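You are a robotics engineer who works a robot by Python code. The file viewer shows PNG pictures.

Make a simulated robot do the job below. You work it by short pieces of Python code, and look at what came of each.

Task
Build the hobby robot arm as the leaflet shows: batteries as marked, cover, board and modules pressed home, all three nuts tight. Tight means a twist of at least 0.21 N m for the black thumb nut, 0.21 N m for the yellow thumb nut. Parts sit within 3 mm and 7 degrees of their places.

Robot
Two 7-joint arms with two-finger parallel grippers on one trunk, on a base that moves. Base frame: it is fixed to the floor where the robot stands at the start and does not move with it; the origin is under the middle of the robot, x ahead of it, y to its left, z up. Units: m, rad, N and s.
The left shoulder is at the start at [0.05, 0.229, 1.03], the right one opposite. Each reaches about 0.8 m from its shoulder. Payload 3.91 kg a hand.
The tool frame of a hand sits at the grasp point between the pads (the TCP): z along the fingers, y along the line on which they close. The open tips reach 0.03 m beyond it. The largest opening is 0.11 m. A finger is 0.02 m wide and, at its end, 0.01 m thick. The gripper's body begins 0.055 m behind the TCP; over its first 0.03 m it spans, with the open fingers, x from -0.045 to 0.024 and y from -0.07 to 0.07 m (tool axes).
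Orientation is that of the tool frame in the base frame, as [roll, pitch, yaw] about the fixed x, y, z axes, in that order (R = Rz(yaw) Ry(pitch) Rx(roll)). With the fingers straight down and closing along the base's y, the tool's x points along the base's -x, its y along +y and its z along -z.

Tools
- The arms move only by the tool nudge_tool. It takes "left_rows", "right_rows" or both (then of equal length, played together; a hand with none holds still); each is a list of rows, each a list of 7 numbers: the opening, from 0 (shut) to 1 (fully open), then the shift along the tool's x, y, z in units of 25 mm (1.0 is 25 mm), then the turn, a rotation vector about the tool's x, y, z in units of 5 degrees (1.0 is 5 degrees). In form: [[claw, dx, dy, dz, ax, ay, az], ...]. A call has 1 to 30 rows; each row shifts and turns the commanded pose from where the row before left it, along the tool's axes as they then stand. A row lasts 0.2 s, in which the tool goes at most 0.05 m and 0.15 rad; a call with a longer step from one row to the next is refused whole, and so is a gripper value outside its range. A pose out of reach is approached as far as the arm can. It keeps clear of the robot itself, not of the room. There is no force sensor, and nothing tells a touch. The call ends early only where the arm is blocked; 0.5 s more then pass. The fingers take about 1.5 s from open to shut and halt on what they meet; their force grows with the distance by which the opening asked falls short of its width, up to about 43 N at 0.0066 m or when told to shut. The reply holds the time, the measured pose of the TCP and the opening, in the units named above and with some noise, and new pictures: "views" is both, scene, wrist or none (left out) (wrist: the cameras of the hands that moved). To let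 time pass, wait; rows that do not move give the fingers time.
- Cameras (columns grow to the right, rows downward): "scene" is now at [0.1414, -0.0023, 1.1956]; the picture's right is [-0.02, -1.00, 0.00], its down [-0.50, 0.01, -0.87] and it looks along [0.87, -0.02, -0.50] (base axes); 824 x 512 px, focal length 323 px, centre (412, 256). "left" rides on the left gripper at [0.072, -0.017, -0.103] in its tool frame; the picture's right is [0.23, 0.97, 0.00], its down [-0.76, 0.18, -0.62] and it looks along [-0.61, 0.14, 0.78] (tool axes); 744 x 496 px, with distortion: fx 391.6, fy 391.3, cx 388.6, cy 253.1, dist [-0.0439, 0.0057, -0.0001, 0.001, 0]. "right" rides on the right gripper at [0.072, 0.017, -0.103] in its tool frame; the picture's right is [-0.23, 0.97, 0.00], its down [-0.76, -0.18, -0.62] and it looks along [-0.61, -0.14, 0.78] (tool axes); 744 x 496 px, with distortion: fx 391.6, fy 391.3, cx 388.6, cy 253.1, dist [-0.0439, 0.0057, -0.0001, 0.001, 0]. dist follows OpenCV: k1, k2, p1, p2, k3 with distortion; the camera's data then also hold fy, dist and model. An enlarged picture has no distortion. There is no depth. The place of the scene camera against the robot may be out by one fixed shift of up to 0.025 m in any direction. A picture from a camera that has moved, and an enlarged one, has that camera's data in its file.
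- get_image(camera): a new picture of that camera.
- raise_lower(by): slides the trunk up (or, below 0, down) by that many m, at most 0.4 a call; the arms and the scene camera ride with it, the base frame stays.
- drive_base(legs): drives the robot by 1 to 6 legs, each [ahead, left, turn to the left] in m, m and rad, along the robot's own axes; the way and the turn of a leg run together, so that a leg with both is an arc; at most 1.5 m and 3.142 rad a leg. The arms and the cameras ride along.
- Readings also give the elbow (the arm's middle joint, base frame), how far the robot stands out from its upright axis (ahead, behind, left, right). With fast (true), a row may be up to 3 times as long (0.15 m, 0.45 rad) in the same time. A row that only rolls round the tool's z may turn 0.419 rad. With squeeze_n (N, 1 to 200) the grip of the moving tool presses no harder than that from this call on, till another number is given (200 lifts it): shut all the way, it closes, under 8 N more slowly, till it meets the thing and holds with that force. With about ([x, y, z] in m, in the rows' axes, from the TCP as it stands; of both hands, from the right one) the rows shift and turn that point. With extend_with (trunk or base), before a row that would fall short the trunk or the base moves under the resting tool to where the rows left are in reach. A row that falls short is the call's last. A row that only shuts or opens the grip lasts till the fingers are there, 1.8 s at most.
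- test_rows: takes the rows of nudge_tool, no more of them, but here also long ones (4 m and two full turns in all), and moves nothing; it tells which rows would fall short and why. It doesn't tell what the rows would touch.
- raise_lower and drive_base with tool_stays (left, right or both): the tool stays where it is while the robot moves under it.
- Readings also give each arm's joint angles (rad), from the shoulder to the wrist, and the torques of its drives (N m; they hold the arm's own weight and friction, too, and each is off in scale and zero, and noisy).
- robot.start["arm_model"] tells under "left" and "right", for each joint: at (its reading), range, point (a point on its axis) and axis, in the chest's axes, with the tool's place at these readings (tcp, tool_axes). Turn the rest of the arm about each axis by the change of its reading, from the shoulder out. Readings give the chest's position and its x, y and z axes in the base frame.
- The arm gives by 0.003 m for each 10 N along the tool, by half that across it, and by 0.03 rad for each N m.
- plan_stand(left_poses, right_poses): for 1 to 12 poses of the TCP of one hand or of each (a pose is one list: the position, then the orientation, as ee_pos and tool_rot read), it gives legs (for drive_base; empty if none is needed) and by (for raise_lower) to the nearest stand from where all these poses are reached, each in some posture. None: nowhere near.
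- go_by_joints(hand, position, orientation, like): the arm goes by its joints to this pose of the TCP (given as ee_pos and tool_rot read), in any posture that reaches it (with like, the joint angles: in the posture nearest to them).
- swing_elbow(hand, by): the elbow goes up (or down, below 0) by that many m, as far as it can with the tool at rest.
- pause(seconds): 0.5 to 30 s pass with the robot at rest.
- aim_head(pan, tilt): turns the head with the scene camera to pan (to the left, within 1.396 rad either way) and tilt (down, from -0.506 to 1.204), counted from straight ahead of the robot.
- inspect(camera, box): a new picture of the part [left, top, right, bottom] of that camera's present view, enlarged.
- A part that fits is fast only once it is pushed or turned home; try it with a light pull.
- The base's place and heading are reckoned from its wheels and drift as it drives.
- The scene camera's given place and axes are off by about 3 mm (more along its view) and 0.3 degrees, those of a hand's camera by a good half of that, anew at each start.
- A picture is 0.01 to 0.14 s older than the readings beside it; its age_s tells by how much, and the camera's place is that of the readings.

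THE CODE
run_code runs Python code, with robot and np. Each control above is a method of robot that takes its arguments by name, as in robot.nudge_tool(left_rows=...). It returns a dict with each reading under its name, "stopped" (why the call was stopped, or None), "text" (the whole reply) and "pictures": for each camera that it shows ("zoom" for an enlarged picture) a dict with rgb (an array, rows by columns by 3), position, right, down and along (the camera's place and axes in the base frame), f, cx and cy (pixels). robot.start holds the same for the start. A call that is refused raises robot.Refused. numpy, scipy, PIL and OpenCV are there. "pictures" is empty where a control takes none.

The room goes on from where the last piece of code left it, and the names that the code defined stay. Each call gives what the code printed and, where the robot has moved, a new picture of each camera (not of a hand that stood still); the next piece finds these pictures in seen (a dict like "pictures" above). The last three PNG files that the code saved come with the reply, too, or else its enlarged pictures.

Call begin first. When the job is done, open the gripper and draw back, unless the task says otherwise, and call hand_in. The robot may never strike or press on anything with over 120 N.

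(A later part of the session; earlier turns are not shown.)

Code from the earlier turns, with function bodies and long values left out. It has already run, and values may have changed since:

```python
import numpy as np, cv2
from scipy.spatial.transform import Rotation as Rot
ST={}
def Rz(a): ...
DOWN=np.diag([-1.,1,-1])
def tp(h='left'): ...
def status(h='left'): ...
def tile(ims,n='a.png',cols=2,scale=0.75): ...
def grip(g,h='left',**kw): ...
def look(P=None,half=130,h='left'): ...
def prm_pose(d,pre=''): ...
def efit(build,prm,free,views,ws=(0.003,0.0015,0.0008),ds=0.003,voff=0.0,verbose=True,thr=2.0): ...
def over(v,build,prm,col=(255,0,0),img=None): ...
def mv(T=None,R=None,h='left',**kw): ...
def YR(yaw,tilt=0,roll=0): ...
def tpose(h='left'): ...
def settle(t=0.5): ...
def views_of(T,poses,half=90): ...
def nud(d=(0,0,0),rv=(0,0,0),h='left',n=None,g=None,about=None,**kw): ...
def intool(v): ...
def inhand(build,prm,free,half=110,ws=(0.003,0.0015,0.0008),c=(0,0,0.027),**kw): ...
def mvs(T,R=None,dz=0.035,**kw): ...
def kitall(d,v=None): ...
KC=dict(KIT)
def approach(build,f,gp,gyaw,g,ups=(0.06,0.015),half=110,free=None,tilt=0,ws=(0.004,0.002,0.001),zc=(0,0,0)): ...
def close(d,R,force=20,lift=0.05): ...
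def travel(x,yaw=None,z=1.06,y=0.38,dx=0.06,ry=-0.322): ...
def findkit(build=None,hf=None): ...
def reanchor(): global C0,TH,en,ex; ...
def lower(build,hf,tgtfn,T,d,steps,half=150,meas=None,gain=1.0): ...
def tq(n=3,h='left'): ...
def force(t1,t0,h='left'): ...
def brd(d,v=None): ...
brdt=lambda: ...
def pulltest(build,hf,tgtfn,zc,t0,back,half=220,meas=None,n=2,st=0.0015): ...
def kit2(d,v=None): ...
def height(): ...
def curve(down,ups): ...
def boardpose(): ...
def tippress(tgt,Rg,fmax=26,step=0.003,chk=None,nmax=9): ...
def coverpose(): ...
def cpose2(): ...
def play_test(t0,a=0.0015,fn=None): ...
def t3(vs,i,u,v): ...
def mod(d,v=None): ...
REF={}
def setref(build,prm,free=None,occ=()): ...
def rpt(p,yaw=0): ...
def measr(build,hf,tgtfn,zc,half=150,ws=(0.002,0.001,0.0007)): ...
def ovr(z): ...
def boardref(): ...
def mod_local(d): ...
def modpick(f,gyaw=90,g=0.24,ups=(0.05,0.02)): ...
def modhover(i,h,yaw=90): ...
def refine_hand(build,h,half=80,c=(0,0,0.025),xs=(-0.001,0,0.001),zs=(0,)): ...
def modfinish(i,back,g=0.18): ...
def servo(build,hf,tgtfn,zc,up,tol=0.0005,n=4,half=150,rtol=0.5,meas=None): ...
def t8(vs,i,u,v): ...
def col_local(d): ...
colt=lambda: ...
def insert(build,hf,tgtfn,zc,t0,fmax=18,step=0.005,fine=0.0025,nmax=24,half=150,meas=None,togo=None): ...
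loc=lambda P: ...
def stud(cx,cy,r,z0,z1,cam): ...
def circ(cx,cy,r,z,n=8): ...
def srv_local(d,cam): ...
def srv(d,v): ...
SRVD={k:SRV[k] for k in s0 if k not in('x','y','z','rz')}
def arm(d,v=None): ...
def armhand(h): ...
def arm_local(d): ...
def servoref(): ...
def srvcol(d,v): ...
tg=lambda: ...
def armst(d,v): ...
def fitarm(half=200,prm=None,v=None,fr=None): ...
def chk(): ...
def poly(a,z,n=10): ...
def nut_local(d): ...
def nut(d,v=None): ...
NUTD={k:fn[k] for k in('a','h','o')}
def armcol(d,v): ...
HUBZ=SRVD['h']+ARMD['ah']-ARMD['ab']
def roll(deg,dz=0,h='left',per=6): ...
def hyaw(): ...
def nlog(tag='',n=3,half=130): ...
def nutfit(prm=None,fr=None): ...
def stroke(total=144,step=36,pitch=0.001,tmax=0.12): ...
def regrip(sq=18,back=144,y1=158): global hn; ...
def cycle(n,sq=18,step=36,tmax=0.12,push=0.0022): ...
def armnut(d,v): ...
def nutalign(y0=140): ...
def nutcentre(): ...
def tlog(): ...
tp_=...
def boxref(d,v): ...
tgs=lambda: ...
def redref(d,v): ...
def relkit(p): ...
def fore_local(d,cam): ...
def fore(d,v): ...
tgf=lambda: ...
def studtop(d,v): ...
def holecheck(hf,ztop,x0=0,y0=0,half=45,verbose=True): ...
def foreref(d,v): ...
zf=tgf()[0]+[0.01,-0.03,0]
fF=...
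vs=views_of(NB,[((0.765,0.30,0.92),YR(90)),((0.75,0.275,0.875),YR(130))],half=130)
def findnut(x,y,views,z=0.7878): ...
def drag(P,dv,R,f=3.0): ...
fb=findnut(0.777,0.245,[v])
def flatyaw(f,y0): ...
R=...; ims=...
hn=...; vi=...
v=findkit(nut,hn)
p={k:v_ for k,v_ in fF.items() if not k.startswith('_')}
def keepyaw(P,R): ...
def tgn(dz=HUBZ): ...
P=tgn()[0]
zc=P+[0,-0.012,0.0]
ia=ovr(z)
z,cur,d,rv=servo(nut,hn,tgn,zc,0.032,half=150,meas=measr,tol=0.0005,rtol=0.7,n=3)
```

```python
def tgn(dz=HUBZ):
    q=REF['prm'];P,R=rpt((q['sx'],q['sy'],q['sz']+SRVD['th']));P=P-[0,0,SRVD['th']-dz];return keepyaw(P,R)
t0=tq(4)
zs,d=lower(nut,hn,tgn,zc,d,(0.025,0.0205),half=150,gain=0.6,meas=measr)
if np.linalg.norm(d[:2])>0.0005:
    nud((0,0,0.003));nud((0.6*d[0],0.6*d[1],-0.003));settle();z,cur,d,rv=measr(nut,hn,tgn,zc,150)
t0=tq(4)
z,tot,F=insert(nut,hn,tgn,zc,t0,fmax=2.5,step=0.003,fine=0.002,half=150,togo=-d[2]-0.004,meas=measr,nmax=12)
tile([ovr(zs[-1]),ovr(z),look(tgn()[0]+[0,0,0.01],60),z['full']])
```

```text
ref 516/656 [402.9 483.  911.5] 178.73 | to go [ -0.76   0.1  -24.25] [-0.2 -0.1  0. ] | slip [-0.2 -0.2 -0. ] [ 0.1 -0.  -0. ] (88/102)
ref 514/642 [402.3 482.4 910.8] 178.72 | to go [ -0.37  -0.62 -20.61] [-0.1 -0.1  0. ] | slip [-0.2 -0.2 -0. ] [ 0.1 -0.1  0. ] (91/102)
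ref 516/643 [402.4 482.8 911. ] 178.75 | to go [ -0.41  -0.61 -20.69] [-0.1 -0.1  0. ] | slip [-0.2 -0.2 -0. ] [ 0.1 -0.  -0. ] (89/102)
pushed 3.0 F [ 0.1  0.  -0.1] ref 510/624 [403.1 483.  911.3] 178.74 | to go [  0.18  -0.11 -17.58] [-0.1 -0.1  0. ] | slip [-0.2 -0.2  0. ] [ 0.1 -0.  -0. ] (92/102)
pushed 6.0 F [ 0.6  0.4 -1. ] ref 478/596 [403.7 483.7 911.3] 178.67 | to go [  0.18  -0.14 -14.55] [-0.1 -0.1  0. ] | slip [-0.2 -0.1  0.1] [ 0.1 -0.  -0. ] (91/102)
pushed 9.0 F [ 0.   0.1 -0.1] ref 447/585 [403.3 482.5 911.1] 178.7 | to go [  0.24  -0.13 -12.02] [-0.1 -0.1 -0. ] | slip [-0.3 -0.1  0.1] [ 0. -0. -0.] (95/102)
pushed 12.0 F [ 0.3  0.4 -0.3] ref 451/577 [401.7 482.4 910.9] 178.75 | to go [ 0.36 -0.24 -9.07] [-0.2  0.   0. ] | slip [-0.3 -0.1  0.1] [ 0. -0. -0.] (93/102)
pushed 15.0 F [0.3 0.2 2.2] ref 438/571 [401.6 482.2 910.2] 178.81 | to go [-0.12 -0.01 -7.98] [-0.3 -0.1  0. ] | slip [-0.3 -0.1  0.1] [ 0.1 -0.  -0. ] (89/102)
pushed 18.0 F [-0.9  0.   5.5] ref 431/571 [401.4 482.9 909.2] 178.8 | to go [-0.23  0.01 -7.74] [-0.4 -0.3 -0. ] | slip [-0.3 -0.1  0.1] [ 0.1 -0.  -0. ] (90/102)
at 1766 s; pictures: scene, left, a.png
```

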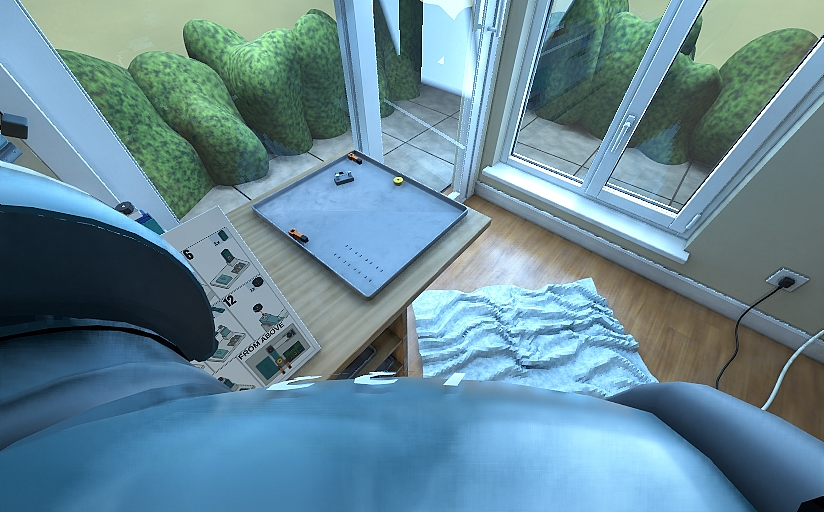

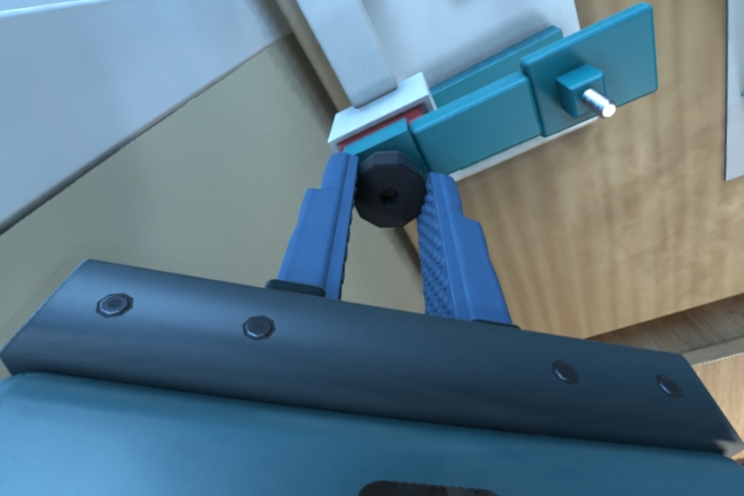

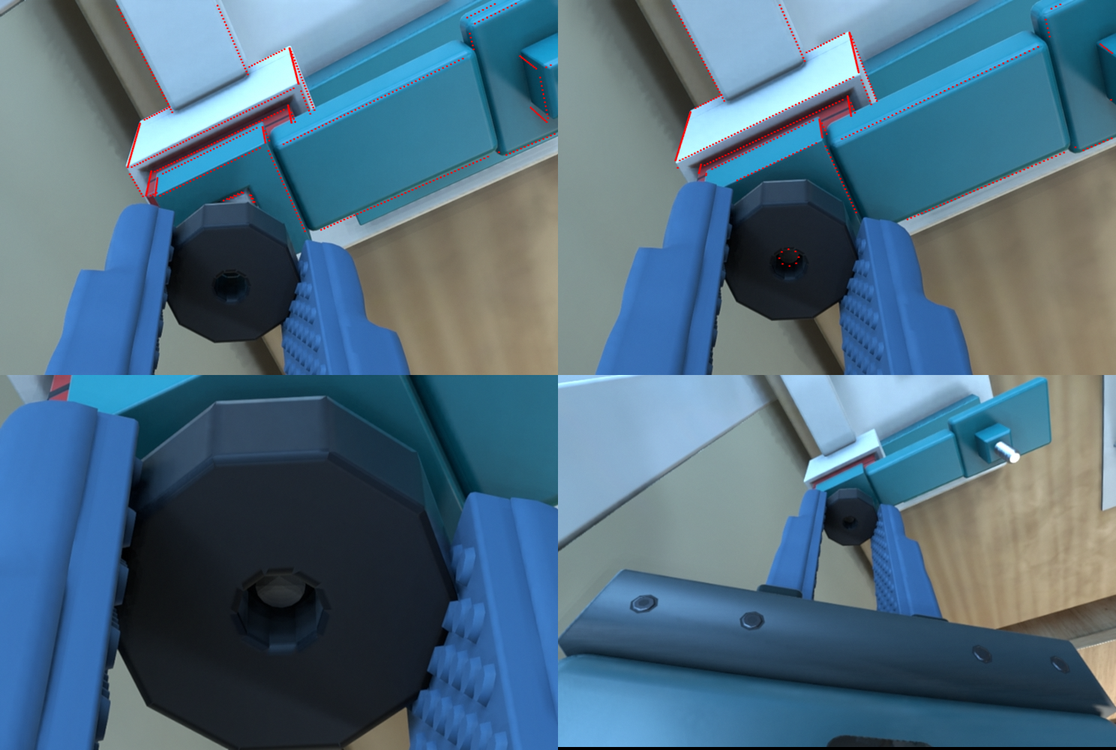

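```python
NZ=-0.0306;TOT=[0];NUT=[nut]
def handnut(x=0.0003,sig=0.0015,rs=0.15):
    P,R=tpose();vi=intool(look(P+R@np.array((0,0,0.026)),70));best=None
    for a in(0,-12,12):
        g=efit(nut,dict(NUTD,x=x,y=0.0001,z=NZ,rz=np.radians(-90+a),rx=0,ry=0),dict(x=sig,y=sig,z=0.0008,rz=rs),[vi],ws=(0.002,0.001,0.0005),ds=0.0012,verbose=False)
        if best is None or g['_in']>best['_in']+3: best=g
    best['rz']=np.radians((np.degrees(best['rz'])+90+18)%36-18-90);return best,vi
def regrip(sq=25,y1=158):
    global hn
    grip(0.34);y=hyaw();back=36*np.floor((y1+6-y)/36);roll(-back,per=16);settle()
    for i in range(3):
        g,vi=handnut();R=tpose()[1]
        e=R@DOWN@np.array([g['x']-0.0003,g['y'],0]);e[2]=np.clip(g['z']-NZ,-0.002,0.002);dr=np.degrees(g['rz'])+90
        print('free',(prm_pose(g)[0]*1000).round(1),round(dr,1),g['_in'],end=' ')
        if (np.linalg.norm(e[:2])<0.0009 and abs(e[2])<0.001 and abs(dr)<3) or i==2: break
        nud(e*0.7)
        if abs(dr)>1.5: roll(-dr)
        settle()
    grip(0.0,squeeze_n=sq);settle();w=ST['left_opening'];hn,vi=handnut(sig=0.0008)
    print('held',(prm_pose(hn)[0]*1000).round(1),'opening',w,'yaw',round(hyaw(),1))
def stroke(ymin=12,step=36,pitch=0.001,tmax=0.14):
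    y=hyaw();n=int(np.floor((y-ymin)/step))
    for i in range(n):
        roll(step,pitch*step/360,per=9);TOT[0]+=step;a=ST['left_joint torques'][6]-t0[6];t=tq(1);print('[%d %.2f %.2f %s]'%(TOT[0],a,t[6]-t0[6],force(t,t0).round(0)),end=' ')
        if (a+t[6]-t0[6])/2<-tmax: print('TORQUE');return False
    g,vi=handnut();lag=np.degrees(g['rz'])+90;print('lag',round(lag,1));return lag<7
def cycle(n,sq=25,step=36,tmax=0.14,push=0.002,y1=158,ymin=8):
    ims=[];ok=True
    for k in range(n):
        regrip(sq,y1);roll(0,push);ok=stroke(ymin=ymin,step=step,tmax=tmax);z,t,F,d=nlog(n=1,half=150);ims.append(look(tgn()[0]+[0,0,0.01],90))
        if not ok: break
        roll(0,-push*0.8)
    return ok,ims
roll(0,-0.001);ok=stroke(ymin=8);z,t,F,d=nlog(n=1,half=150);roll(0,-0.003);im0=look(tgn()[0]+[0,0,0.01],90)
ok,ims=cycle(3,push=0.003)
status();tile([im0]+ims)
```

```text
[36 -0.02 -0.07 [-0.  0.  5.]] [72 -0.06 -0.01 [-0.  0.  6.]] [108 -0.09 -0.02 [-2.  0.  7.]] lag -1.7
 tot 108 yaw 32.1 j7 -0.06 F [-1.6 -0.5  5.9] z 1013.2 ref 455/579 [401.7 482.8 908.7] 178.87 | to go [-0.44 -0.1  -8.03] [-0.1 -0.3 -0.1] | slip [ 0.1 -0.  -0.2] [-0.3  0.  -0.1] (76/98)
free [ -1.5   0.2 -30.2] -0.4 119 free [  0.1  -0.  -30.2] -0.2 119 held [  0.   -0.1 -30.2] opening 0.0269 yaw 140.1
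[144 -0.15 -0.03 [-2. -1.  3.]] [180 -0.10 -0.03 [-3.  0.  5.]] [216 -0.09 -0.08 [-3.  0.  6.]] lag -2.3
 tot 216 yaw 32.1 j7 -0.02 F [-2.7  0.1  5.7] z 1012.1 ref 448/560 [401.4 481.8 908.8] 179.01 | to go [-0.46 -0.13 -7.64] [-0.1 -0.4  0.1] | slip [ 0.2 -0.  -0.1] [-0.3  0.  -0. ] (86/108)
free [ -0.2   0.2 -29.9] -0.2 120 held [ -0.2  -0.  -30. ] opening 0.0267 yaw 140.2
[252 -0.07 0.00 [-1.  0.  4.]] [288 -0.03 -0.05 [-2.  1.  5.]] [324 -0.03 -0.04 [-2.  0.  6.]] lag -2.3
 tot 324 yaw 32.0 j7 0.03 F [-1.9 -0.4  5.2] z 1012.2 ref 468/561 [402.7 481.7 909. ] 178.93 | to go [-0.51 -0.05 -7.63] [-0.1 -0.2 -0. ] | slip [ 0.2  0.  -0.1] [-0.3  0.  -0.1] (77/104)
free [ -0.2   0.4 -29.6] -0.0 120 held [ -0.    0.  -29.8] opening 0.0259 yaw 140.0
[360 -0.11 -0.06 [-1.  1.  4.]] [396 -0.06 0.04 [-2.  0.  5.]] [432 -0.12 -0.01 [-2. -1.  5.]] lag 2.2
 tot 432 yaw 32.2 j7 0.09 F [-2.4 -0.2  4.6] z 1010.4 ref 482/570 [401.8 482.3 908.6] 179.0 | to go [-0.29 -0.23 -6.32] [-0.2  0.1  0. ] | slip [ 0.6 -0.1  0. ] [-0.3  0.   0.1] (86/98)
left T [0.3996 0.4824 1.0125] yaw 32.2 z [ 0.0328  0.0023 -0.9995] open 0.0254 q [0.588, 1.864, -1.281, 0.927, 2.232, -1.213, -0.661] clear (array([0.23 , 0.226, 0.278]), array([0.307, 0.209, 1.293])) chest 1.2309
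at 1807 s; pictures: scene, left, a.png
```

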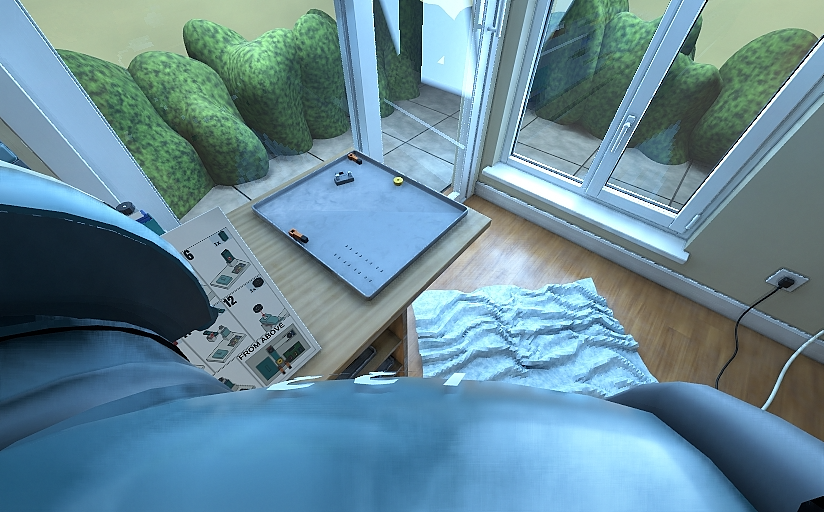

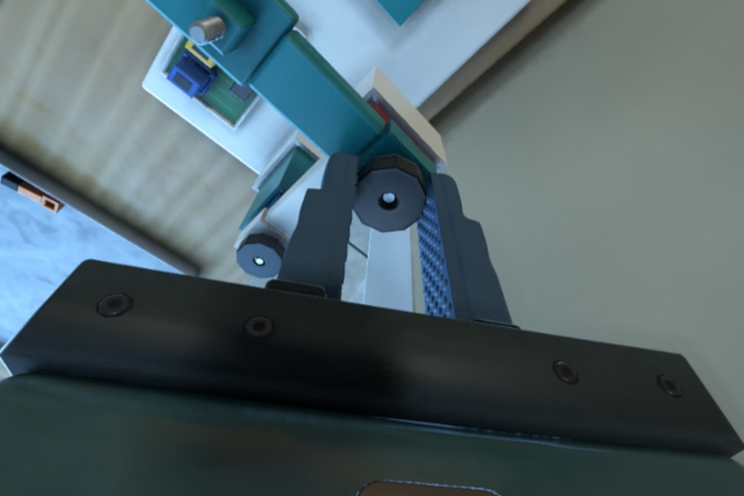

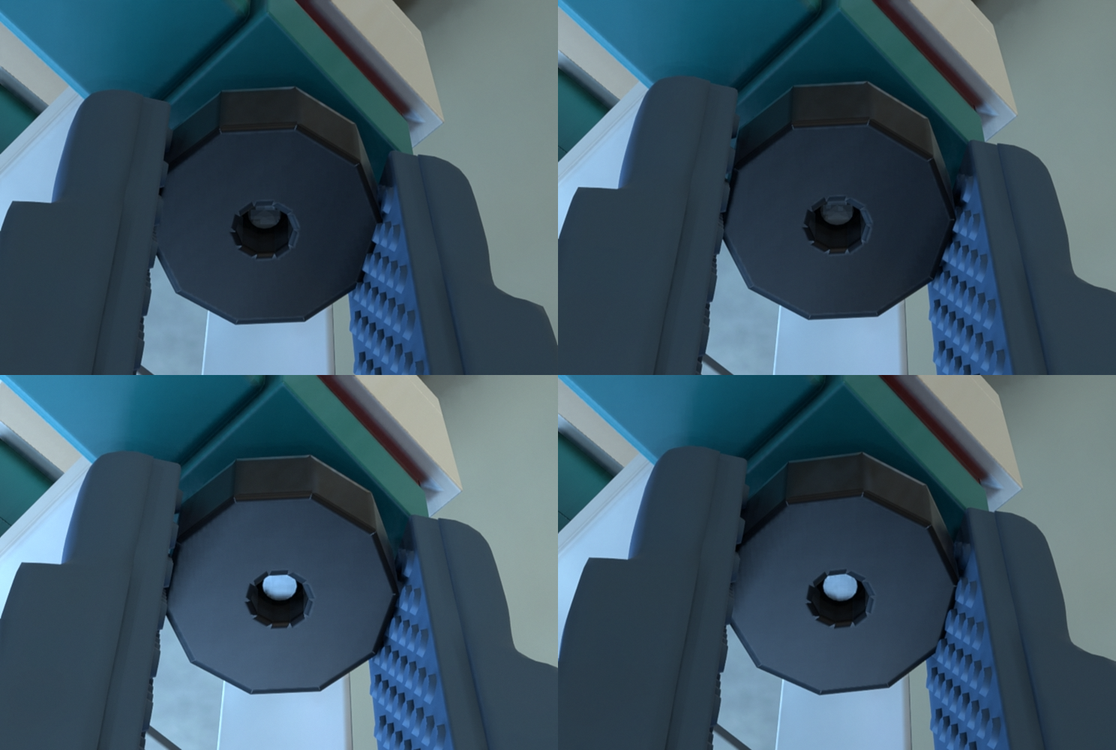

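```python
roll(0,-0.001)
ok,ims=cycle(6,push=0.0015,y1=172,ymin=8)
status();tile(ims[-4:])
```

```text
free [ -0.2  -0.6 -30.1] 2.3 118 held [ -0.   -0.  -30.4] opening 0.0265 yaw 176.1
[468 -0.03 -0.01 [-1. -0.  3.]] [504 -0.08 0.12 [-1.  1.  3.]] [540 -0.05 -0.03 [-3. -0.  5.]] [576 -0.10 0.05 [-3.  0.  4.]] lag 2.8
 tot 576 yaw 32.1 j7 0.05 F [-3.5 -0.4  5. ] z 1013.1 ref 483/566 [402.1 482.7 909.1] 178.99 | to go [-0.12 -0.11 -7.29] [-0.4  0.1  0.1] | slip [ 0.2 -0.1 -0.1] [-0.3  0.   0. ] (85/104)
free [ -0.4  -0.5 -30. ] 1.9 121 held [ -0.2  -0.  -30.3] opening 0.0272 yaw 176.0
[612 0.02 -0.03 [-1.  0.  2.]] [648 0.07 0.00 [-2. -0.  3.]] [684 -0.08 -0.01 [-3.  1.  4.]] [720 -0.04 -0.02 [-3. -0.  5.]] lag 3.2
 tot 720 yaw 32.3 j7 0.05 F [-2.6  0.2  5.4] z 1012.6 ref 481/560 [402.4 480.8 909.2] 179.48 | to go [-0.05 -0.05 -7.09] [-0.3 -0.1  0.1] | slip [ 0.3 -0.  -0.2] [-0.4  0.  -0. ] (92/106)
free [ -0.4   0.3 -30.3] 2.7 119 held [ -0.1  -0.1 -30.7] opening 0.0269 yaw 176.1
[756 -0.04 0.04 [-1.  0.  3.]] [792 -0.03 0.05 [-3. -0.  5.]] [828 -0.03 0.02 [-2.  0.  5.]] [864 0.04 -0.07 [-3. -0.  5.]] lag 3.1
 tot 864 yaw 32.0 j7 0.01 F [-3.1 -0.1  2.8] z 1014.0 ref 483/560 [401.8 481.2 910. ] 179.19 | to go [-0.07  0.07 -6.52] [-0.3  0.1 -0. ] | slip [ 0.2 -0.  -0.2] [-0.4  0.  -0. ] (87/106)
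free [ -0.1  -0.1 -30.2] 1.9 120 held [  0.1  -0.  -30.4] opening 0.026 yaw 176.3
[900 0.02 -0.04 [-1.  1.  2.]] [936 -0.05 0.01 [-2. -1.  4.]] [972 -0.07 -0.03 [-2.  0.  3.]] [1008 -0.04 0.01 [-2.  0.  4.]] lag 2.8
 tot 1008 yaw 32.1 j7 0.02 F [-2.4  0.   3.9] z 1012.0 ref 479/564 [401.9 480.7 909.4] 179.34 | to go [-0.26 -0.2  -5.78] [-0.3  0.   0. ] | slip [ 0.1 -0.  -0.1] [-0.3 -0.  -0. ] (68/90)
free [ -1.    0.2 -30.4] 1.7 121 free [ -0.4  -0.2 -30.6] 0.2 119 held [ -0.3  -0.  -30.7] opening 0.0253 yaw 177.6
[1044 -0.07 -0.02 [-2.  0.  3.]] [1080 -0.04 -0.06 [-3. -0.  3.]] [1116 0.01 0.01 [-3. -1.  6.]] [1152 -0.09 -0.04 [-4.  0.  5.]] lag 2.1
 tot 1152 yaw 33.8 j7 0.01 F [-4.2  0.2  5.2] z 1011.3 ref 472/570 [402.5 481.9 909. ] 179.2 | to go [-0.21 -0.01 -5.74] [-0.2 -0.3  0. ] | slip [ 0.3 -0.1 -0.2] [-0.4  0.   0. ] (75/88)
free [  0.2   0.3 -30.4] 1.4 117 held [  0.3  -0.1 -30.7] opening 0.0261 yaw 177.5
[1188 -0.05 -0.04 [-2. -0.  4.]] [1224 -0.08 -0.05 [-2. -1.  4.]] [1260 -0.06 -0.02 [-3.  1.  5.]] [1296 -0.06 -0.05 [-4.  0.  7.]] lag 2.5
 tot 1296 yaw 33.5 j7 -0.07 F [-3.9  0.2  6.4] z 1011.7 ref 473/560 [401.9 481.4 909.5] 179.22 | to go [-0.34  0.11 -5.58] [-0.3  0.  -0. ] | slip [ 0.1 -0.1 -0.2] [-0.4  0.   0. ] (73/104)
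left T [0.3996 0.4819 1.0122] yaw 33.46 z [ 0.0256 -0.0006 -0.9997] open 0.0261 q [0.672, 1.855, -1.302, 0.929, 2.162, -1.241, -0.611] clear (array([0.226, 0.221, 0.275]), array([0.304, 0.208, 1.287])) chest 1.2305
at 1889 s; pictures: scene, a.png
```

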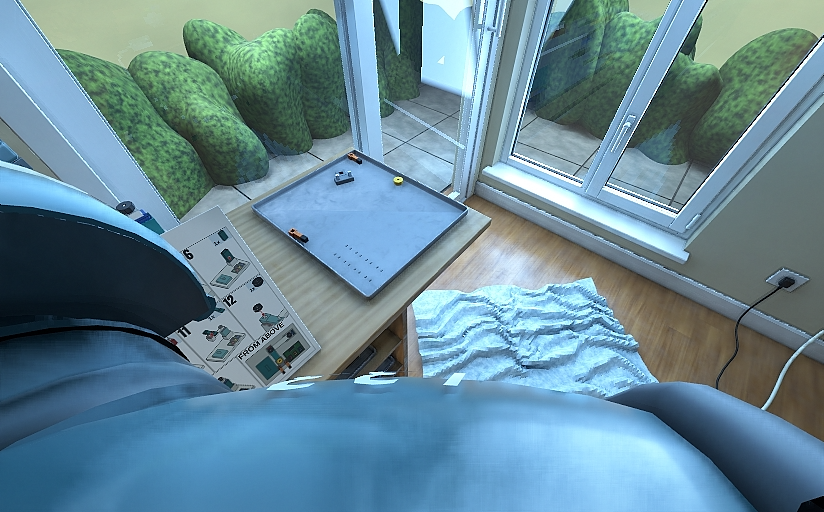

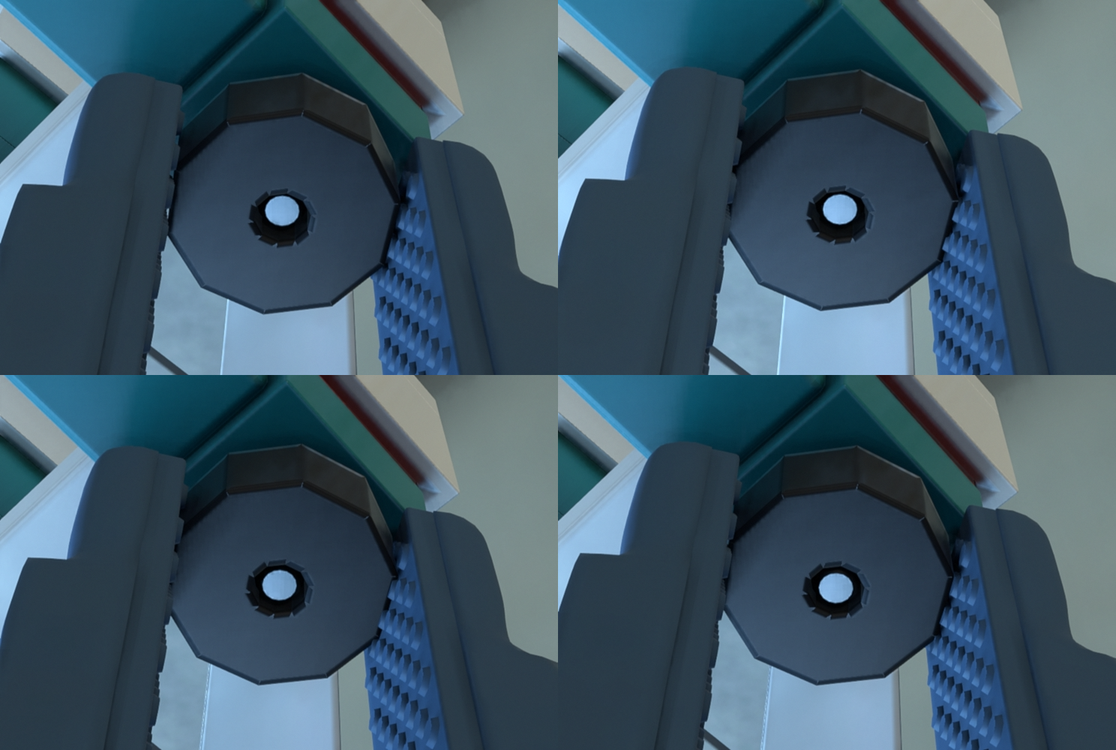

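```python
roll(0,-0.001)
ok,ims=cycle(3,sq=200,step=18,push=0.001,y1=172,ymin=14,tmax=0.16)
status();print(REF['prm']);tile(ims[-4:])
```

```text
free [  0.5  -0.2 -30.7] 5.0 118 free [  0.2   0.2 -30.8] -2.9 119 held [  0.2  -0.1 -30.8] opening 0.0268 yaw -177.1
lag -3.8
 tot 1296 yaw -177.1 j7 0.12 F [-0.1 -0.1  1.2] z 1013.4 ref 468/632 [402.5 481.7 911.3] 179.43 | to go [-0.17  0.18 -4.55] [-0.6  0.5  0. ] | slip [-0.2 -0.1  0.1] [ 0.  0. -0.] (95/108)
free [  0.5  -0.4 -30.8] -4.3 29 free [  0.9   0.5 -30.5] -1.8 34 held [ -1.5   0.5 -31.3] opening 0.0249 yaw -112.0
lag -9.8
 tot 1296 yaw -112.1 j7 1.78 F [  4.9 -12.4  -0.3] z 1015.6 ref 299/593 [403.8 480.7 910.2] 179.59 | to go [-0.53  5.18 -8.65] [-4.8 -1.9  0. ] | slip [-0.7  0.3 -0.1] [-0. -0. -0.] (30/102)
free [ -0.2   0.4 -30.6] 7.8 43 free [ -0.1   0.4 -30.7] 7.7 40 free [ -0.3   0.5 -30.7] 7.5 39 held [ -0.3  -0.1 -31.1] opening 0.0248 yaw -109.5
lag -1.4
 tot 1296 yaw -109.2 j7 2.76 F [  9.  -26.5 -10.8] z 1018.1 ref 376/643 [402.7 481.6 910.3] 179.79 | to go [  2.53   7.96 -11.13] [-4.2 -4.2  0.1] | slip [-0.4 -0.  -0.2] [-0.  0.  0.] (14/96)
left T [0.4    0.4713 1.0183] yaw 250.68 z [-0.0542  0.0707 -0.996 ] open 0.0248 q [-0.133, 2.049, -1.136, 1.093, 2.759, -0.934, 3.019] clear (array([0.277, 0.256, 0.26 ]), array([0.373, 0.196, 1.356])) chest 1.2292
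{'x': np.float64(0.40266481650901975), 'y': np.float64(0.48157356787208144), 'z': np.float64(0.9102625251713105), 'rz': np.float64(3.1379562994427737), 'rx': np.float64(-0.0019575339665836742), 'ry': np.float64(0.019281111503762063), 'nrz': 0, 'sx': np.float64(-7.753469447413982e-05), 'sy': np.float64(3.504640457466755e-05), 'sz': np.float64(0.009889556939769353), 'srz': np.float64(0.0008738341669942986), 'fx': np.float64(4.8786480776815295e-05), 'fy': np.float64(-0.00014642004763069312), 'fz': np.float64(0.00086586487499205), 'frx': np.float64(0.00621802974373931), 'fry': np.float64(0.01678463069427322), 'frz': np.float64(-0.008582124590461971)}
at 1911 s; pictures: scene, right, left, a.png
```

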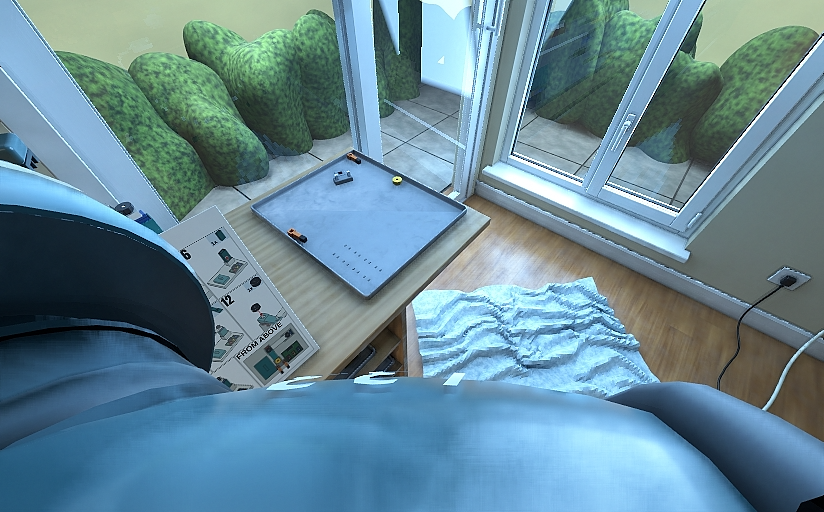

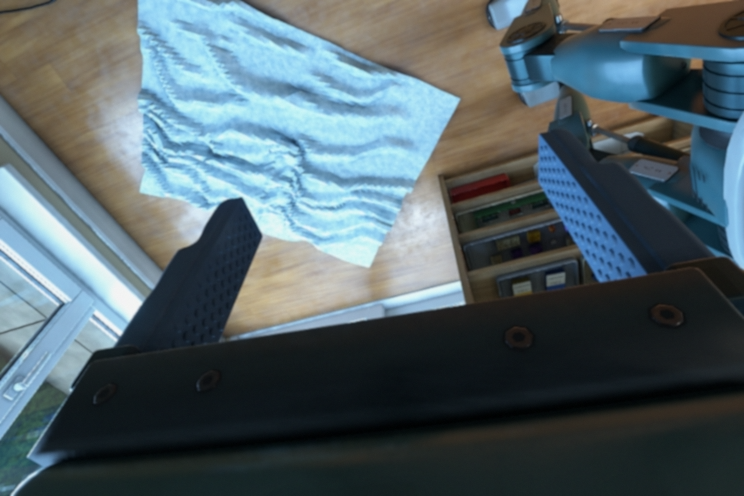

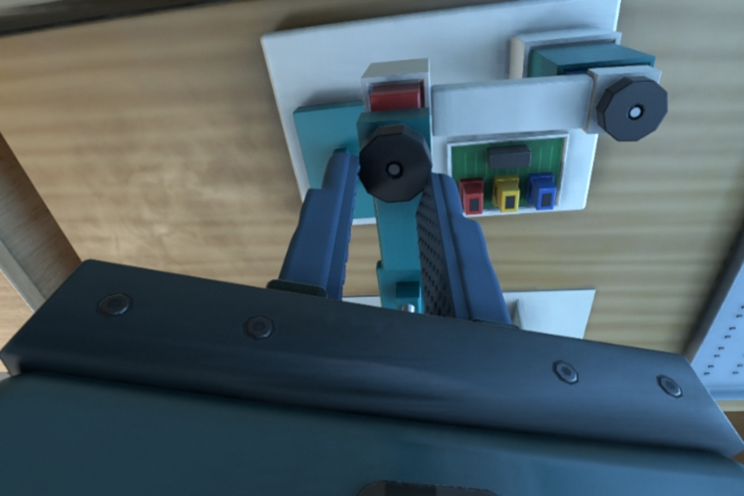

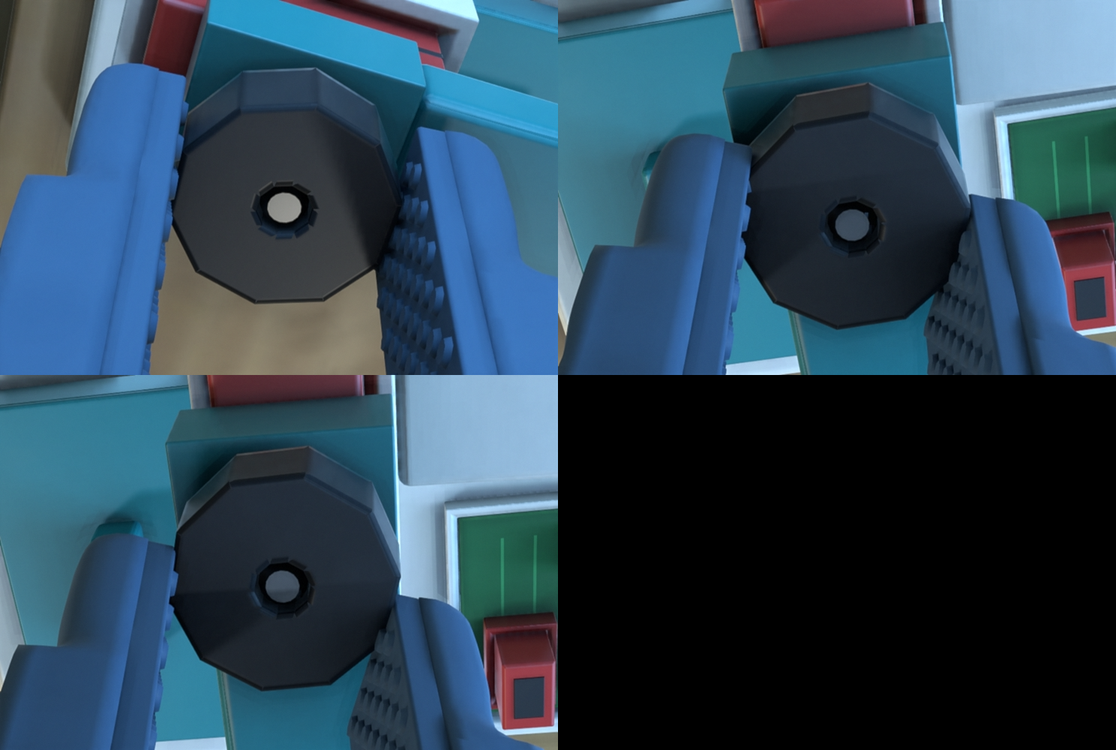

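```python
grip(0.45)
nud((0,-0.02,0),n=3);settle();print('F',force(tq(2),t0).round(1),tq(1)-t0);status()
nud((0,-0.008,0.035),n=3);settle();print('F',force(tq(2),t0).round(1),tq(1)-t0);status()
tile([look()],cols=1,scale=1)
```

```text
F [ 7.  -5.8  2.7] [ 0.12   -0.81   -5.4925 -3.8475 -0.105   0.565   0.875 ]
left T [0.4025 0.4681 1.0179] yaw 254.06 z [ 0.0133  0.0596 -0.9981] open 0.0498 q [-0.075, 2.051, -1.178, 1.107, 2.819, -0.93, 3.028] clear (array([0.276, 0.256, 0.259]), array([0.364, 0.198, 1.356])) chest 1.2289
F [ 2.1 -7.5 -6.4] [ 1.55    4.35   -1.8625 -4.5575 -0.095   1.485   0.195 ]
left T [0.3993 0.461  1.0454] yaw 255.26 z [ 0.0329  0.0048 -0.9994] open 0.0498 q [-0.024, 2.094, -1.206, 1.094, 2.843, -1.044, 3.023] clear (array([0.283, 0.274, 0.257]), array([0.356, 0.194, 1.368])) chest 1.2293
at 1918 s; pictures: scene, right, left, a.png
```

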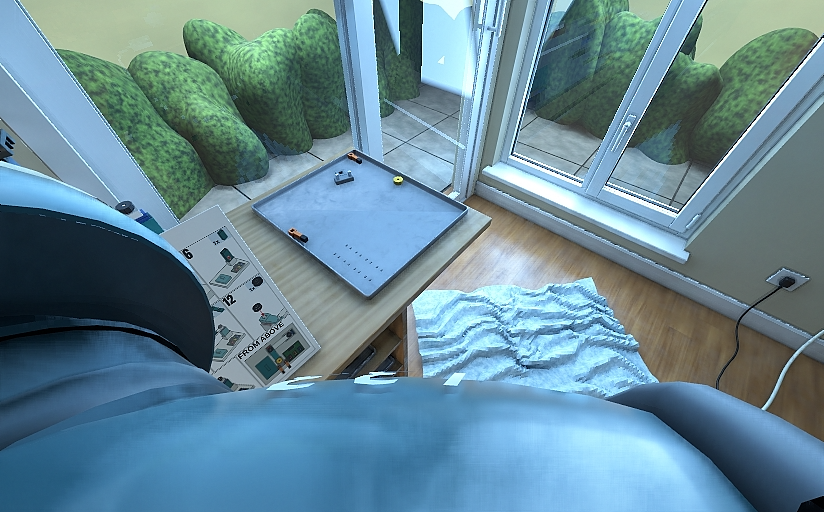

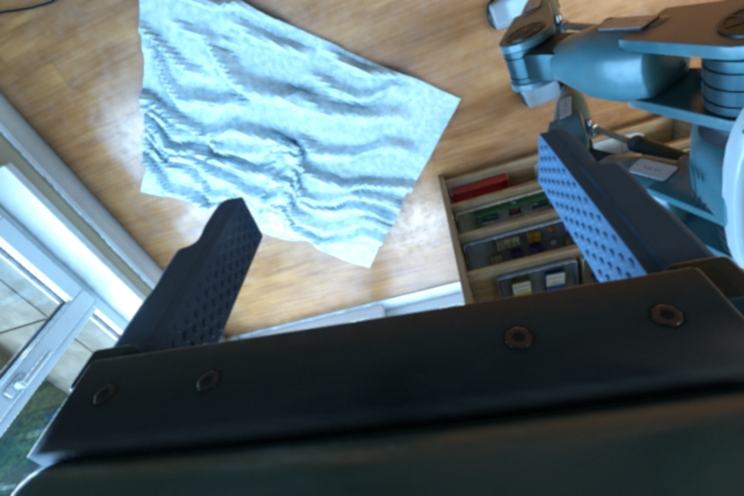

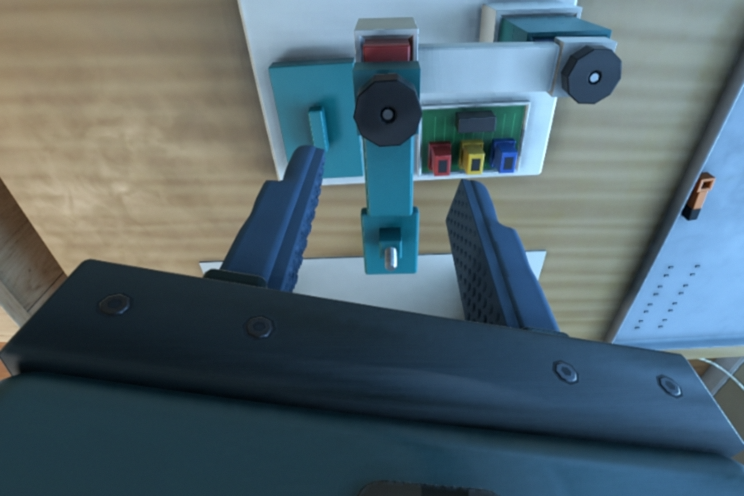

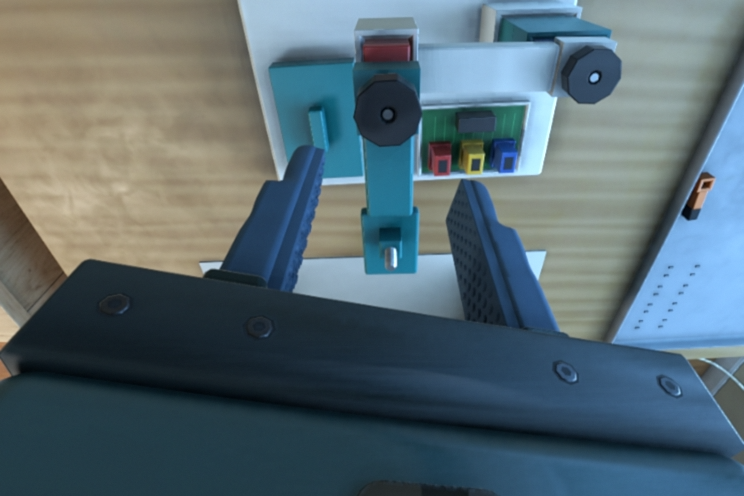

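```python
nud((0,-0.035,0.012),n=3);settle();status()
roll(165,per=12);settle();status()
def hyaw():
    R=tpose()[1]@DOWN;return (np.degrees(np.arctan2(R[1,0],R[0,0]))+90)%360-90
_roll=roll
def roll(deg,dz=0,h='left',per=6):
    y=hyaw()-deg
    assert not(tp()[1]>0.445 and (y>184 or y<-4)),('camera would face the wall',y)
    return _roll(deg,dz,h,per)
mv(tp(),YR(90));mv((0.45,0.42,1.07),YR(90));v=findkit()
vs=views_of(zf,[((0.41,0.46,1.065),YR(90)),((0.41,0.43,1.055),YR(130)),((0.39,0.44,1.055),YR(45))],half=200)
fb=findnut(REF['prm']['x']-0.0012,REF['prm']['y'],vs[:1],z=0.9815)
frF=dict(x=0.002,y=0.002,z=0.002,rz=0.02,ry=0.02,rx=0.01,sx=0.0003,sy=0.0003,sz=0.0005,srz=0.02,fx=0.0004,fy=0.0004,fz=0.001,frx=0.01,fry=0.03,frz=0.03,nx=0.0003,ny=0.0003,nz=0.001,nrz=0.05)
fF=efit(foreref,dict(REF['prm'],nx=0,ny=0,nz=0.0613,nrz=fb['rz']-REF['prm']['rz']),frF,vs,ws=(0.003,0.002,0.001,0.0006),ds=0.002,voff=0.0007)
status();tile([over(w,foreref,fF) for w in fF['_views']]+[over(v,kitall,KC)])
```

```text
left T [0.3983 0.4539 1.0537] yaw 255.26 z [ 0.0367 -0.0045 -0.9993] open 0.0498 q [-0.002, 2.129, -1.225, 1.133, 2.85, -1.049, 3.021] clear (array([0.288, 0.279, 0.249]), array([0.355, 0.189, 1.377])) chest 1.2285
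left T [0.3958 0.4549 1.0522] yaw 89.85 z [ 0.0426 -0.0051 -0.9991] open 0.0498 q [0.714, 2.009, -1.286, 1.131, 2.152, -1.262, 0.449] clear (array([0.254, 0.248, 0.249]), array([0.275, 0.188, 1.32 ])) chest 1.2296
fit 165/215 med 0.15 | x=424.22(0.06) y=434.89(0.09) z=802.99(0.22) rz=0.70(0.05)
nut [400.4 480.3 981.6] 20.2 114 126
fit 1091/1283 med 0.13 | x=402.04(0.40) y=480.73(0.43) z=910.81(0.48) rz=179.44(0.08) ry=1.44(0.12) rx=-0.14(0.20) sx=-0.08(0.16) sy=-0.01(0.20) sz=9.80(0.32) srz=0.04(0.48) fx=0.20(0.14) fy=-0.18(0.16) fz=0.49(0.33) frx=0.33(0.26) fry=0.01(0.25) frz=0.24(0.10) nx=-0.05(0.14) ny=-0.08(0.18) nz=61.57(0.33) nrz=-159.11(0.64)
left T [0.3901 0.4406 1.0537] yaw 44.76 z [ 0.0068 -0.004  -1.    ] open 0.0498 q [0.834, 2.042, -1.328, 1.227, 2.035, -1.292, -0.262] clear (array([0.254, 0.243, 0.234]), array([0.257, 0.18 , 1.316])) chest 1.2298
at 1932 s; pictures: scene, left, a.png
```

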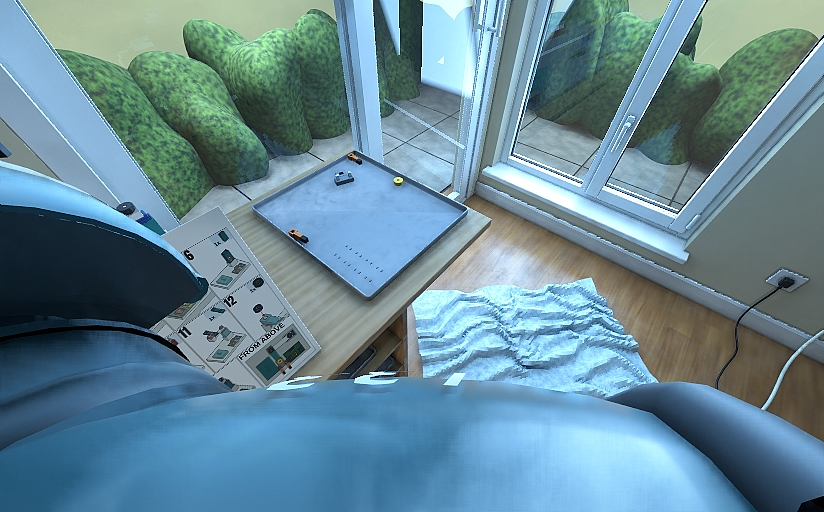

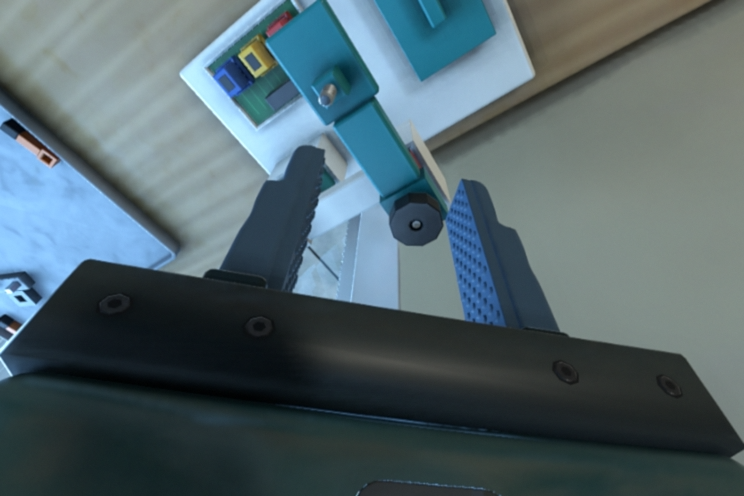

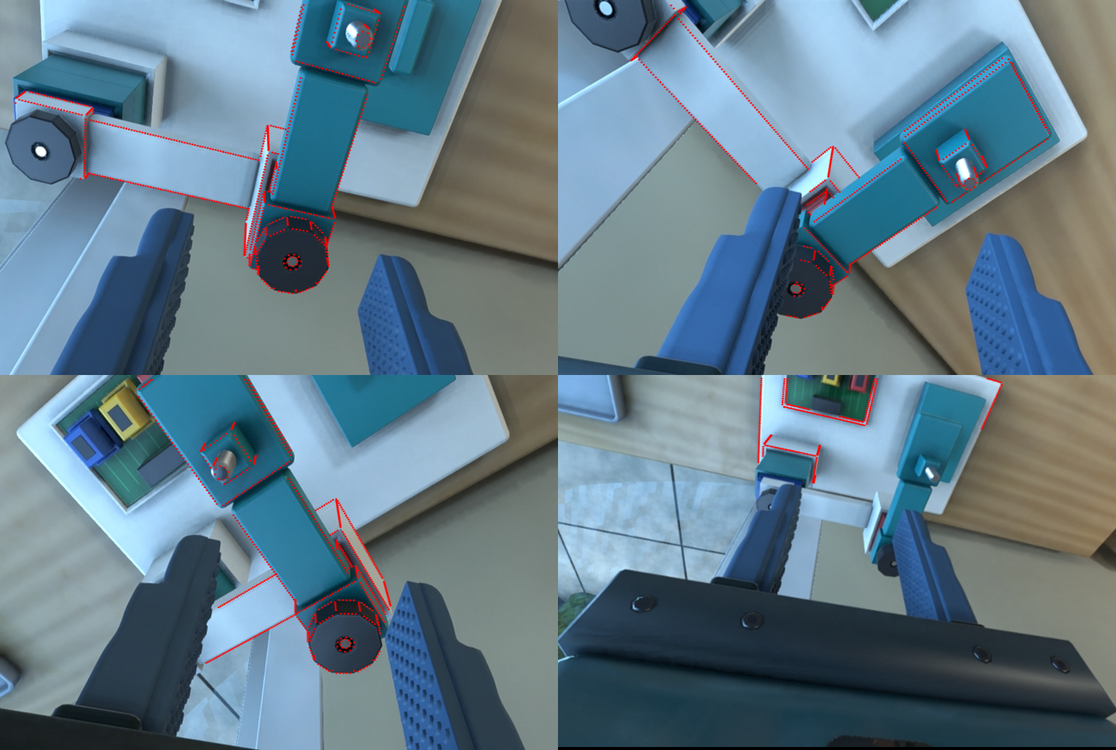

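```python
setref(foreref,{k:v for k,v in fF.items() if not k.startswith('_')},free=dict(x=0.002,y=0.002,z=0.001,rz=0.02,frz=0.01,nrz=0.12))
NZ=-0.0304
def nutpose():
    q=REF['prm'];P,R=rpt((q['sx']+q['nx'],q['sy']+q['ny'],q['sz']+q['nz']));return P,R,np.degrees(q['rz']+q['nrz'])
def gonut(y0=150):
    P,R,a=nutpose();a=a+90;a=a+36*np.round((y0-a)/36);n=R[:,2]
    Rt=Rot.from_rotvec(np.cross([0,0,1],n)).as_matrix();T=P-NZ*n
    grip(0.36);mv(T+0.022*n,Rt@YR(90));mv(T+0.022*n,Rt@YR(a));mv(T+0.004*n,Rt@YR(a));nud((0,0,-0.003));settle()
    for i in range(3):
        g,vi=handnut();e=tpose()[1]@DOWN@np.array([g['x']-0.0003,g['y'],0]);e[2]=np.clip(g['z']-NZ,-0.002,0.002);dr=np.degrees(g['rz'])+90
        print('free',(prm_pose(g)[0]*1000).round(1),round(dr,1),g['_in'],end=' ')
        if (np.linalg.norm(e[:2])<0.0008 and abs(e[2])<0.001 and abs(dr)<3) or i==2: break
        nud(e*0.7)
        if abs(dr)>1.5: roll(-dr)
        settle()
    print('yaw',hyaw())
gonut(150);zc=nutpose()[0]+[0,-0.01,-0.005]
t0=tq(5);grip(0.0,squeeze_n=200);settle();roll(0,0.001)
z,_,_=tlog();ims=[ovr(z)]
for i in range(12):
    if hyaw()<25: break
    roll(10 if i==0 or tp_>-0.15 else 6);z,tp_,tm=tlog()
    if tm<-0.27: break
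tile(ims+[ovr(z),look(zc,70),z['full']])
```

```text
free [ -0.1  -0.4 -32. ] 1.0 119 free [  0.1  -0.4 -31.2] 0.6 120 yaw 146.17219295125156
yaw 146.1 j7 first -0.09 then -0.009 F [-0.3 -0.1  0.9] open 0.0265 | ref [402.3 481.3 909.2] rz 179.10 nut -159.2 in hand -0.2 502 646
yaw 136.4 j7 first -0.02 then -0.016 F [-1.8 -0.2  2.3] open 0.0265 | ref [402.6 480.9 909.5] rz 179.46 nut -163.5 in hand 5.5 481 619
yaw 126.2 j7 first -0.14 then -0.043 F [-0.9  0.1  2.2] open 0.0265 | ref [402.4 481.3 909.3] rz 179.58 nut -163.1 in hand 16.2 453 576
yaw 116.4 j7 first -0.14 then -0.013 F [-0.8  0.1  2.8] open 0.0265 | ref [402.3 480.8 908.8] rz 179.60 nut -158.8 in hand -5.6 466 566
yaw 106.6 j7 first -0.03 then -0.016 F [-1.8 -0.2  3.1] open 0.0265 | ref [402.3 481.5 909.2] rz 179.45 nut -162.6 in hand 0.3 432 518
yaw 96.3 j7 first -0.13 then -0.083 F [-1.6  0.5  2.7] open 0.0265 | ref [401.8 480.5 909.5] rz 179.60 nut -163.9 in hand 9.4 413 527
yaw 86.6 j7 first -0.06 then -0.069 F [-1.4 -0.3  3.1] open 0.0265 | ref [402.1 480.  909.7] rz 179.60 nut -162.8 in hand -15.8 419 530
yaw 76.5 j7 first -0.07 then -0.033 F [-3.  -0.1  3.5] open 0.0265 | ref [401.9 480.5 910. ] rz 179.59 nut -161.1 in hand -4.0 370 460
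yaw 66.2 j7 first -0.14 then -0.063 F [-2.1  0.2  3.9] open 0.0265 | ref [403.1 481.  910. ] rz 179.38 nut -168.6 in hand -1.5 441 527
yaw 56.3 j7 first -0.03 then -0.119 F [-2.8  0.4  2.7] open 0.0265 | ref [402.1 481.  910.3] rz 179.34 nut -171.7 in hand 5.3 449 539
yaw 46.4 j7 first -0.14 then -0.093 F [-3.2  1.5  3.1] open 0.0265 | ref [401.7 480.8 911. ] rz 179.73 nut -169.6 in hand 17.7 455 582
yaw 36.4 j7 first -0.10 then -0.103 F [-3.8  0.9  4.9] open 0.0265 | ref [402.2 481.8 909.6] rz 179.56 nut -164.2 in hand -3.0 501 611
yaw 26.4 j7 first -0.13 then -0.086 F [-4.   1.8  5.5] open 0.0265 | ref [402.  480.8 910.3] rz 179.76 nut -173.5 in hand -2.2 478 615
at 1972 s; pictures: scene, left, a.png
```

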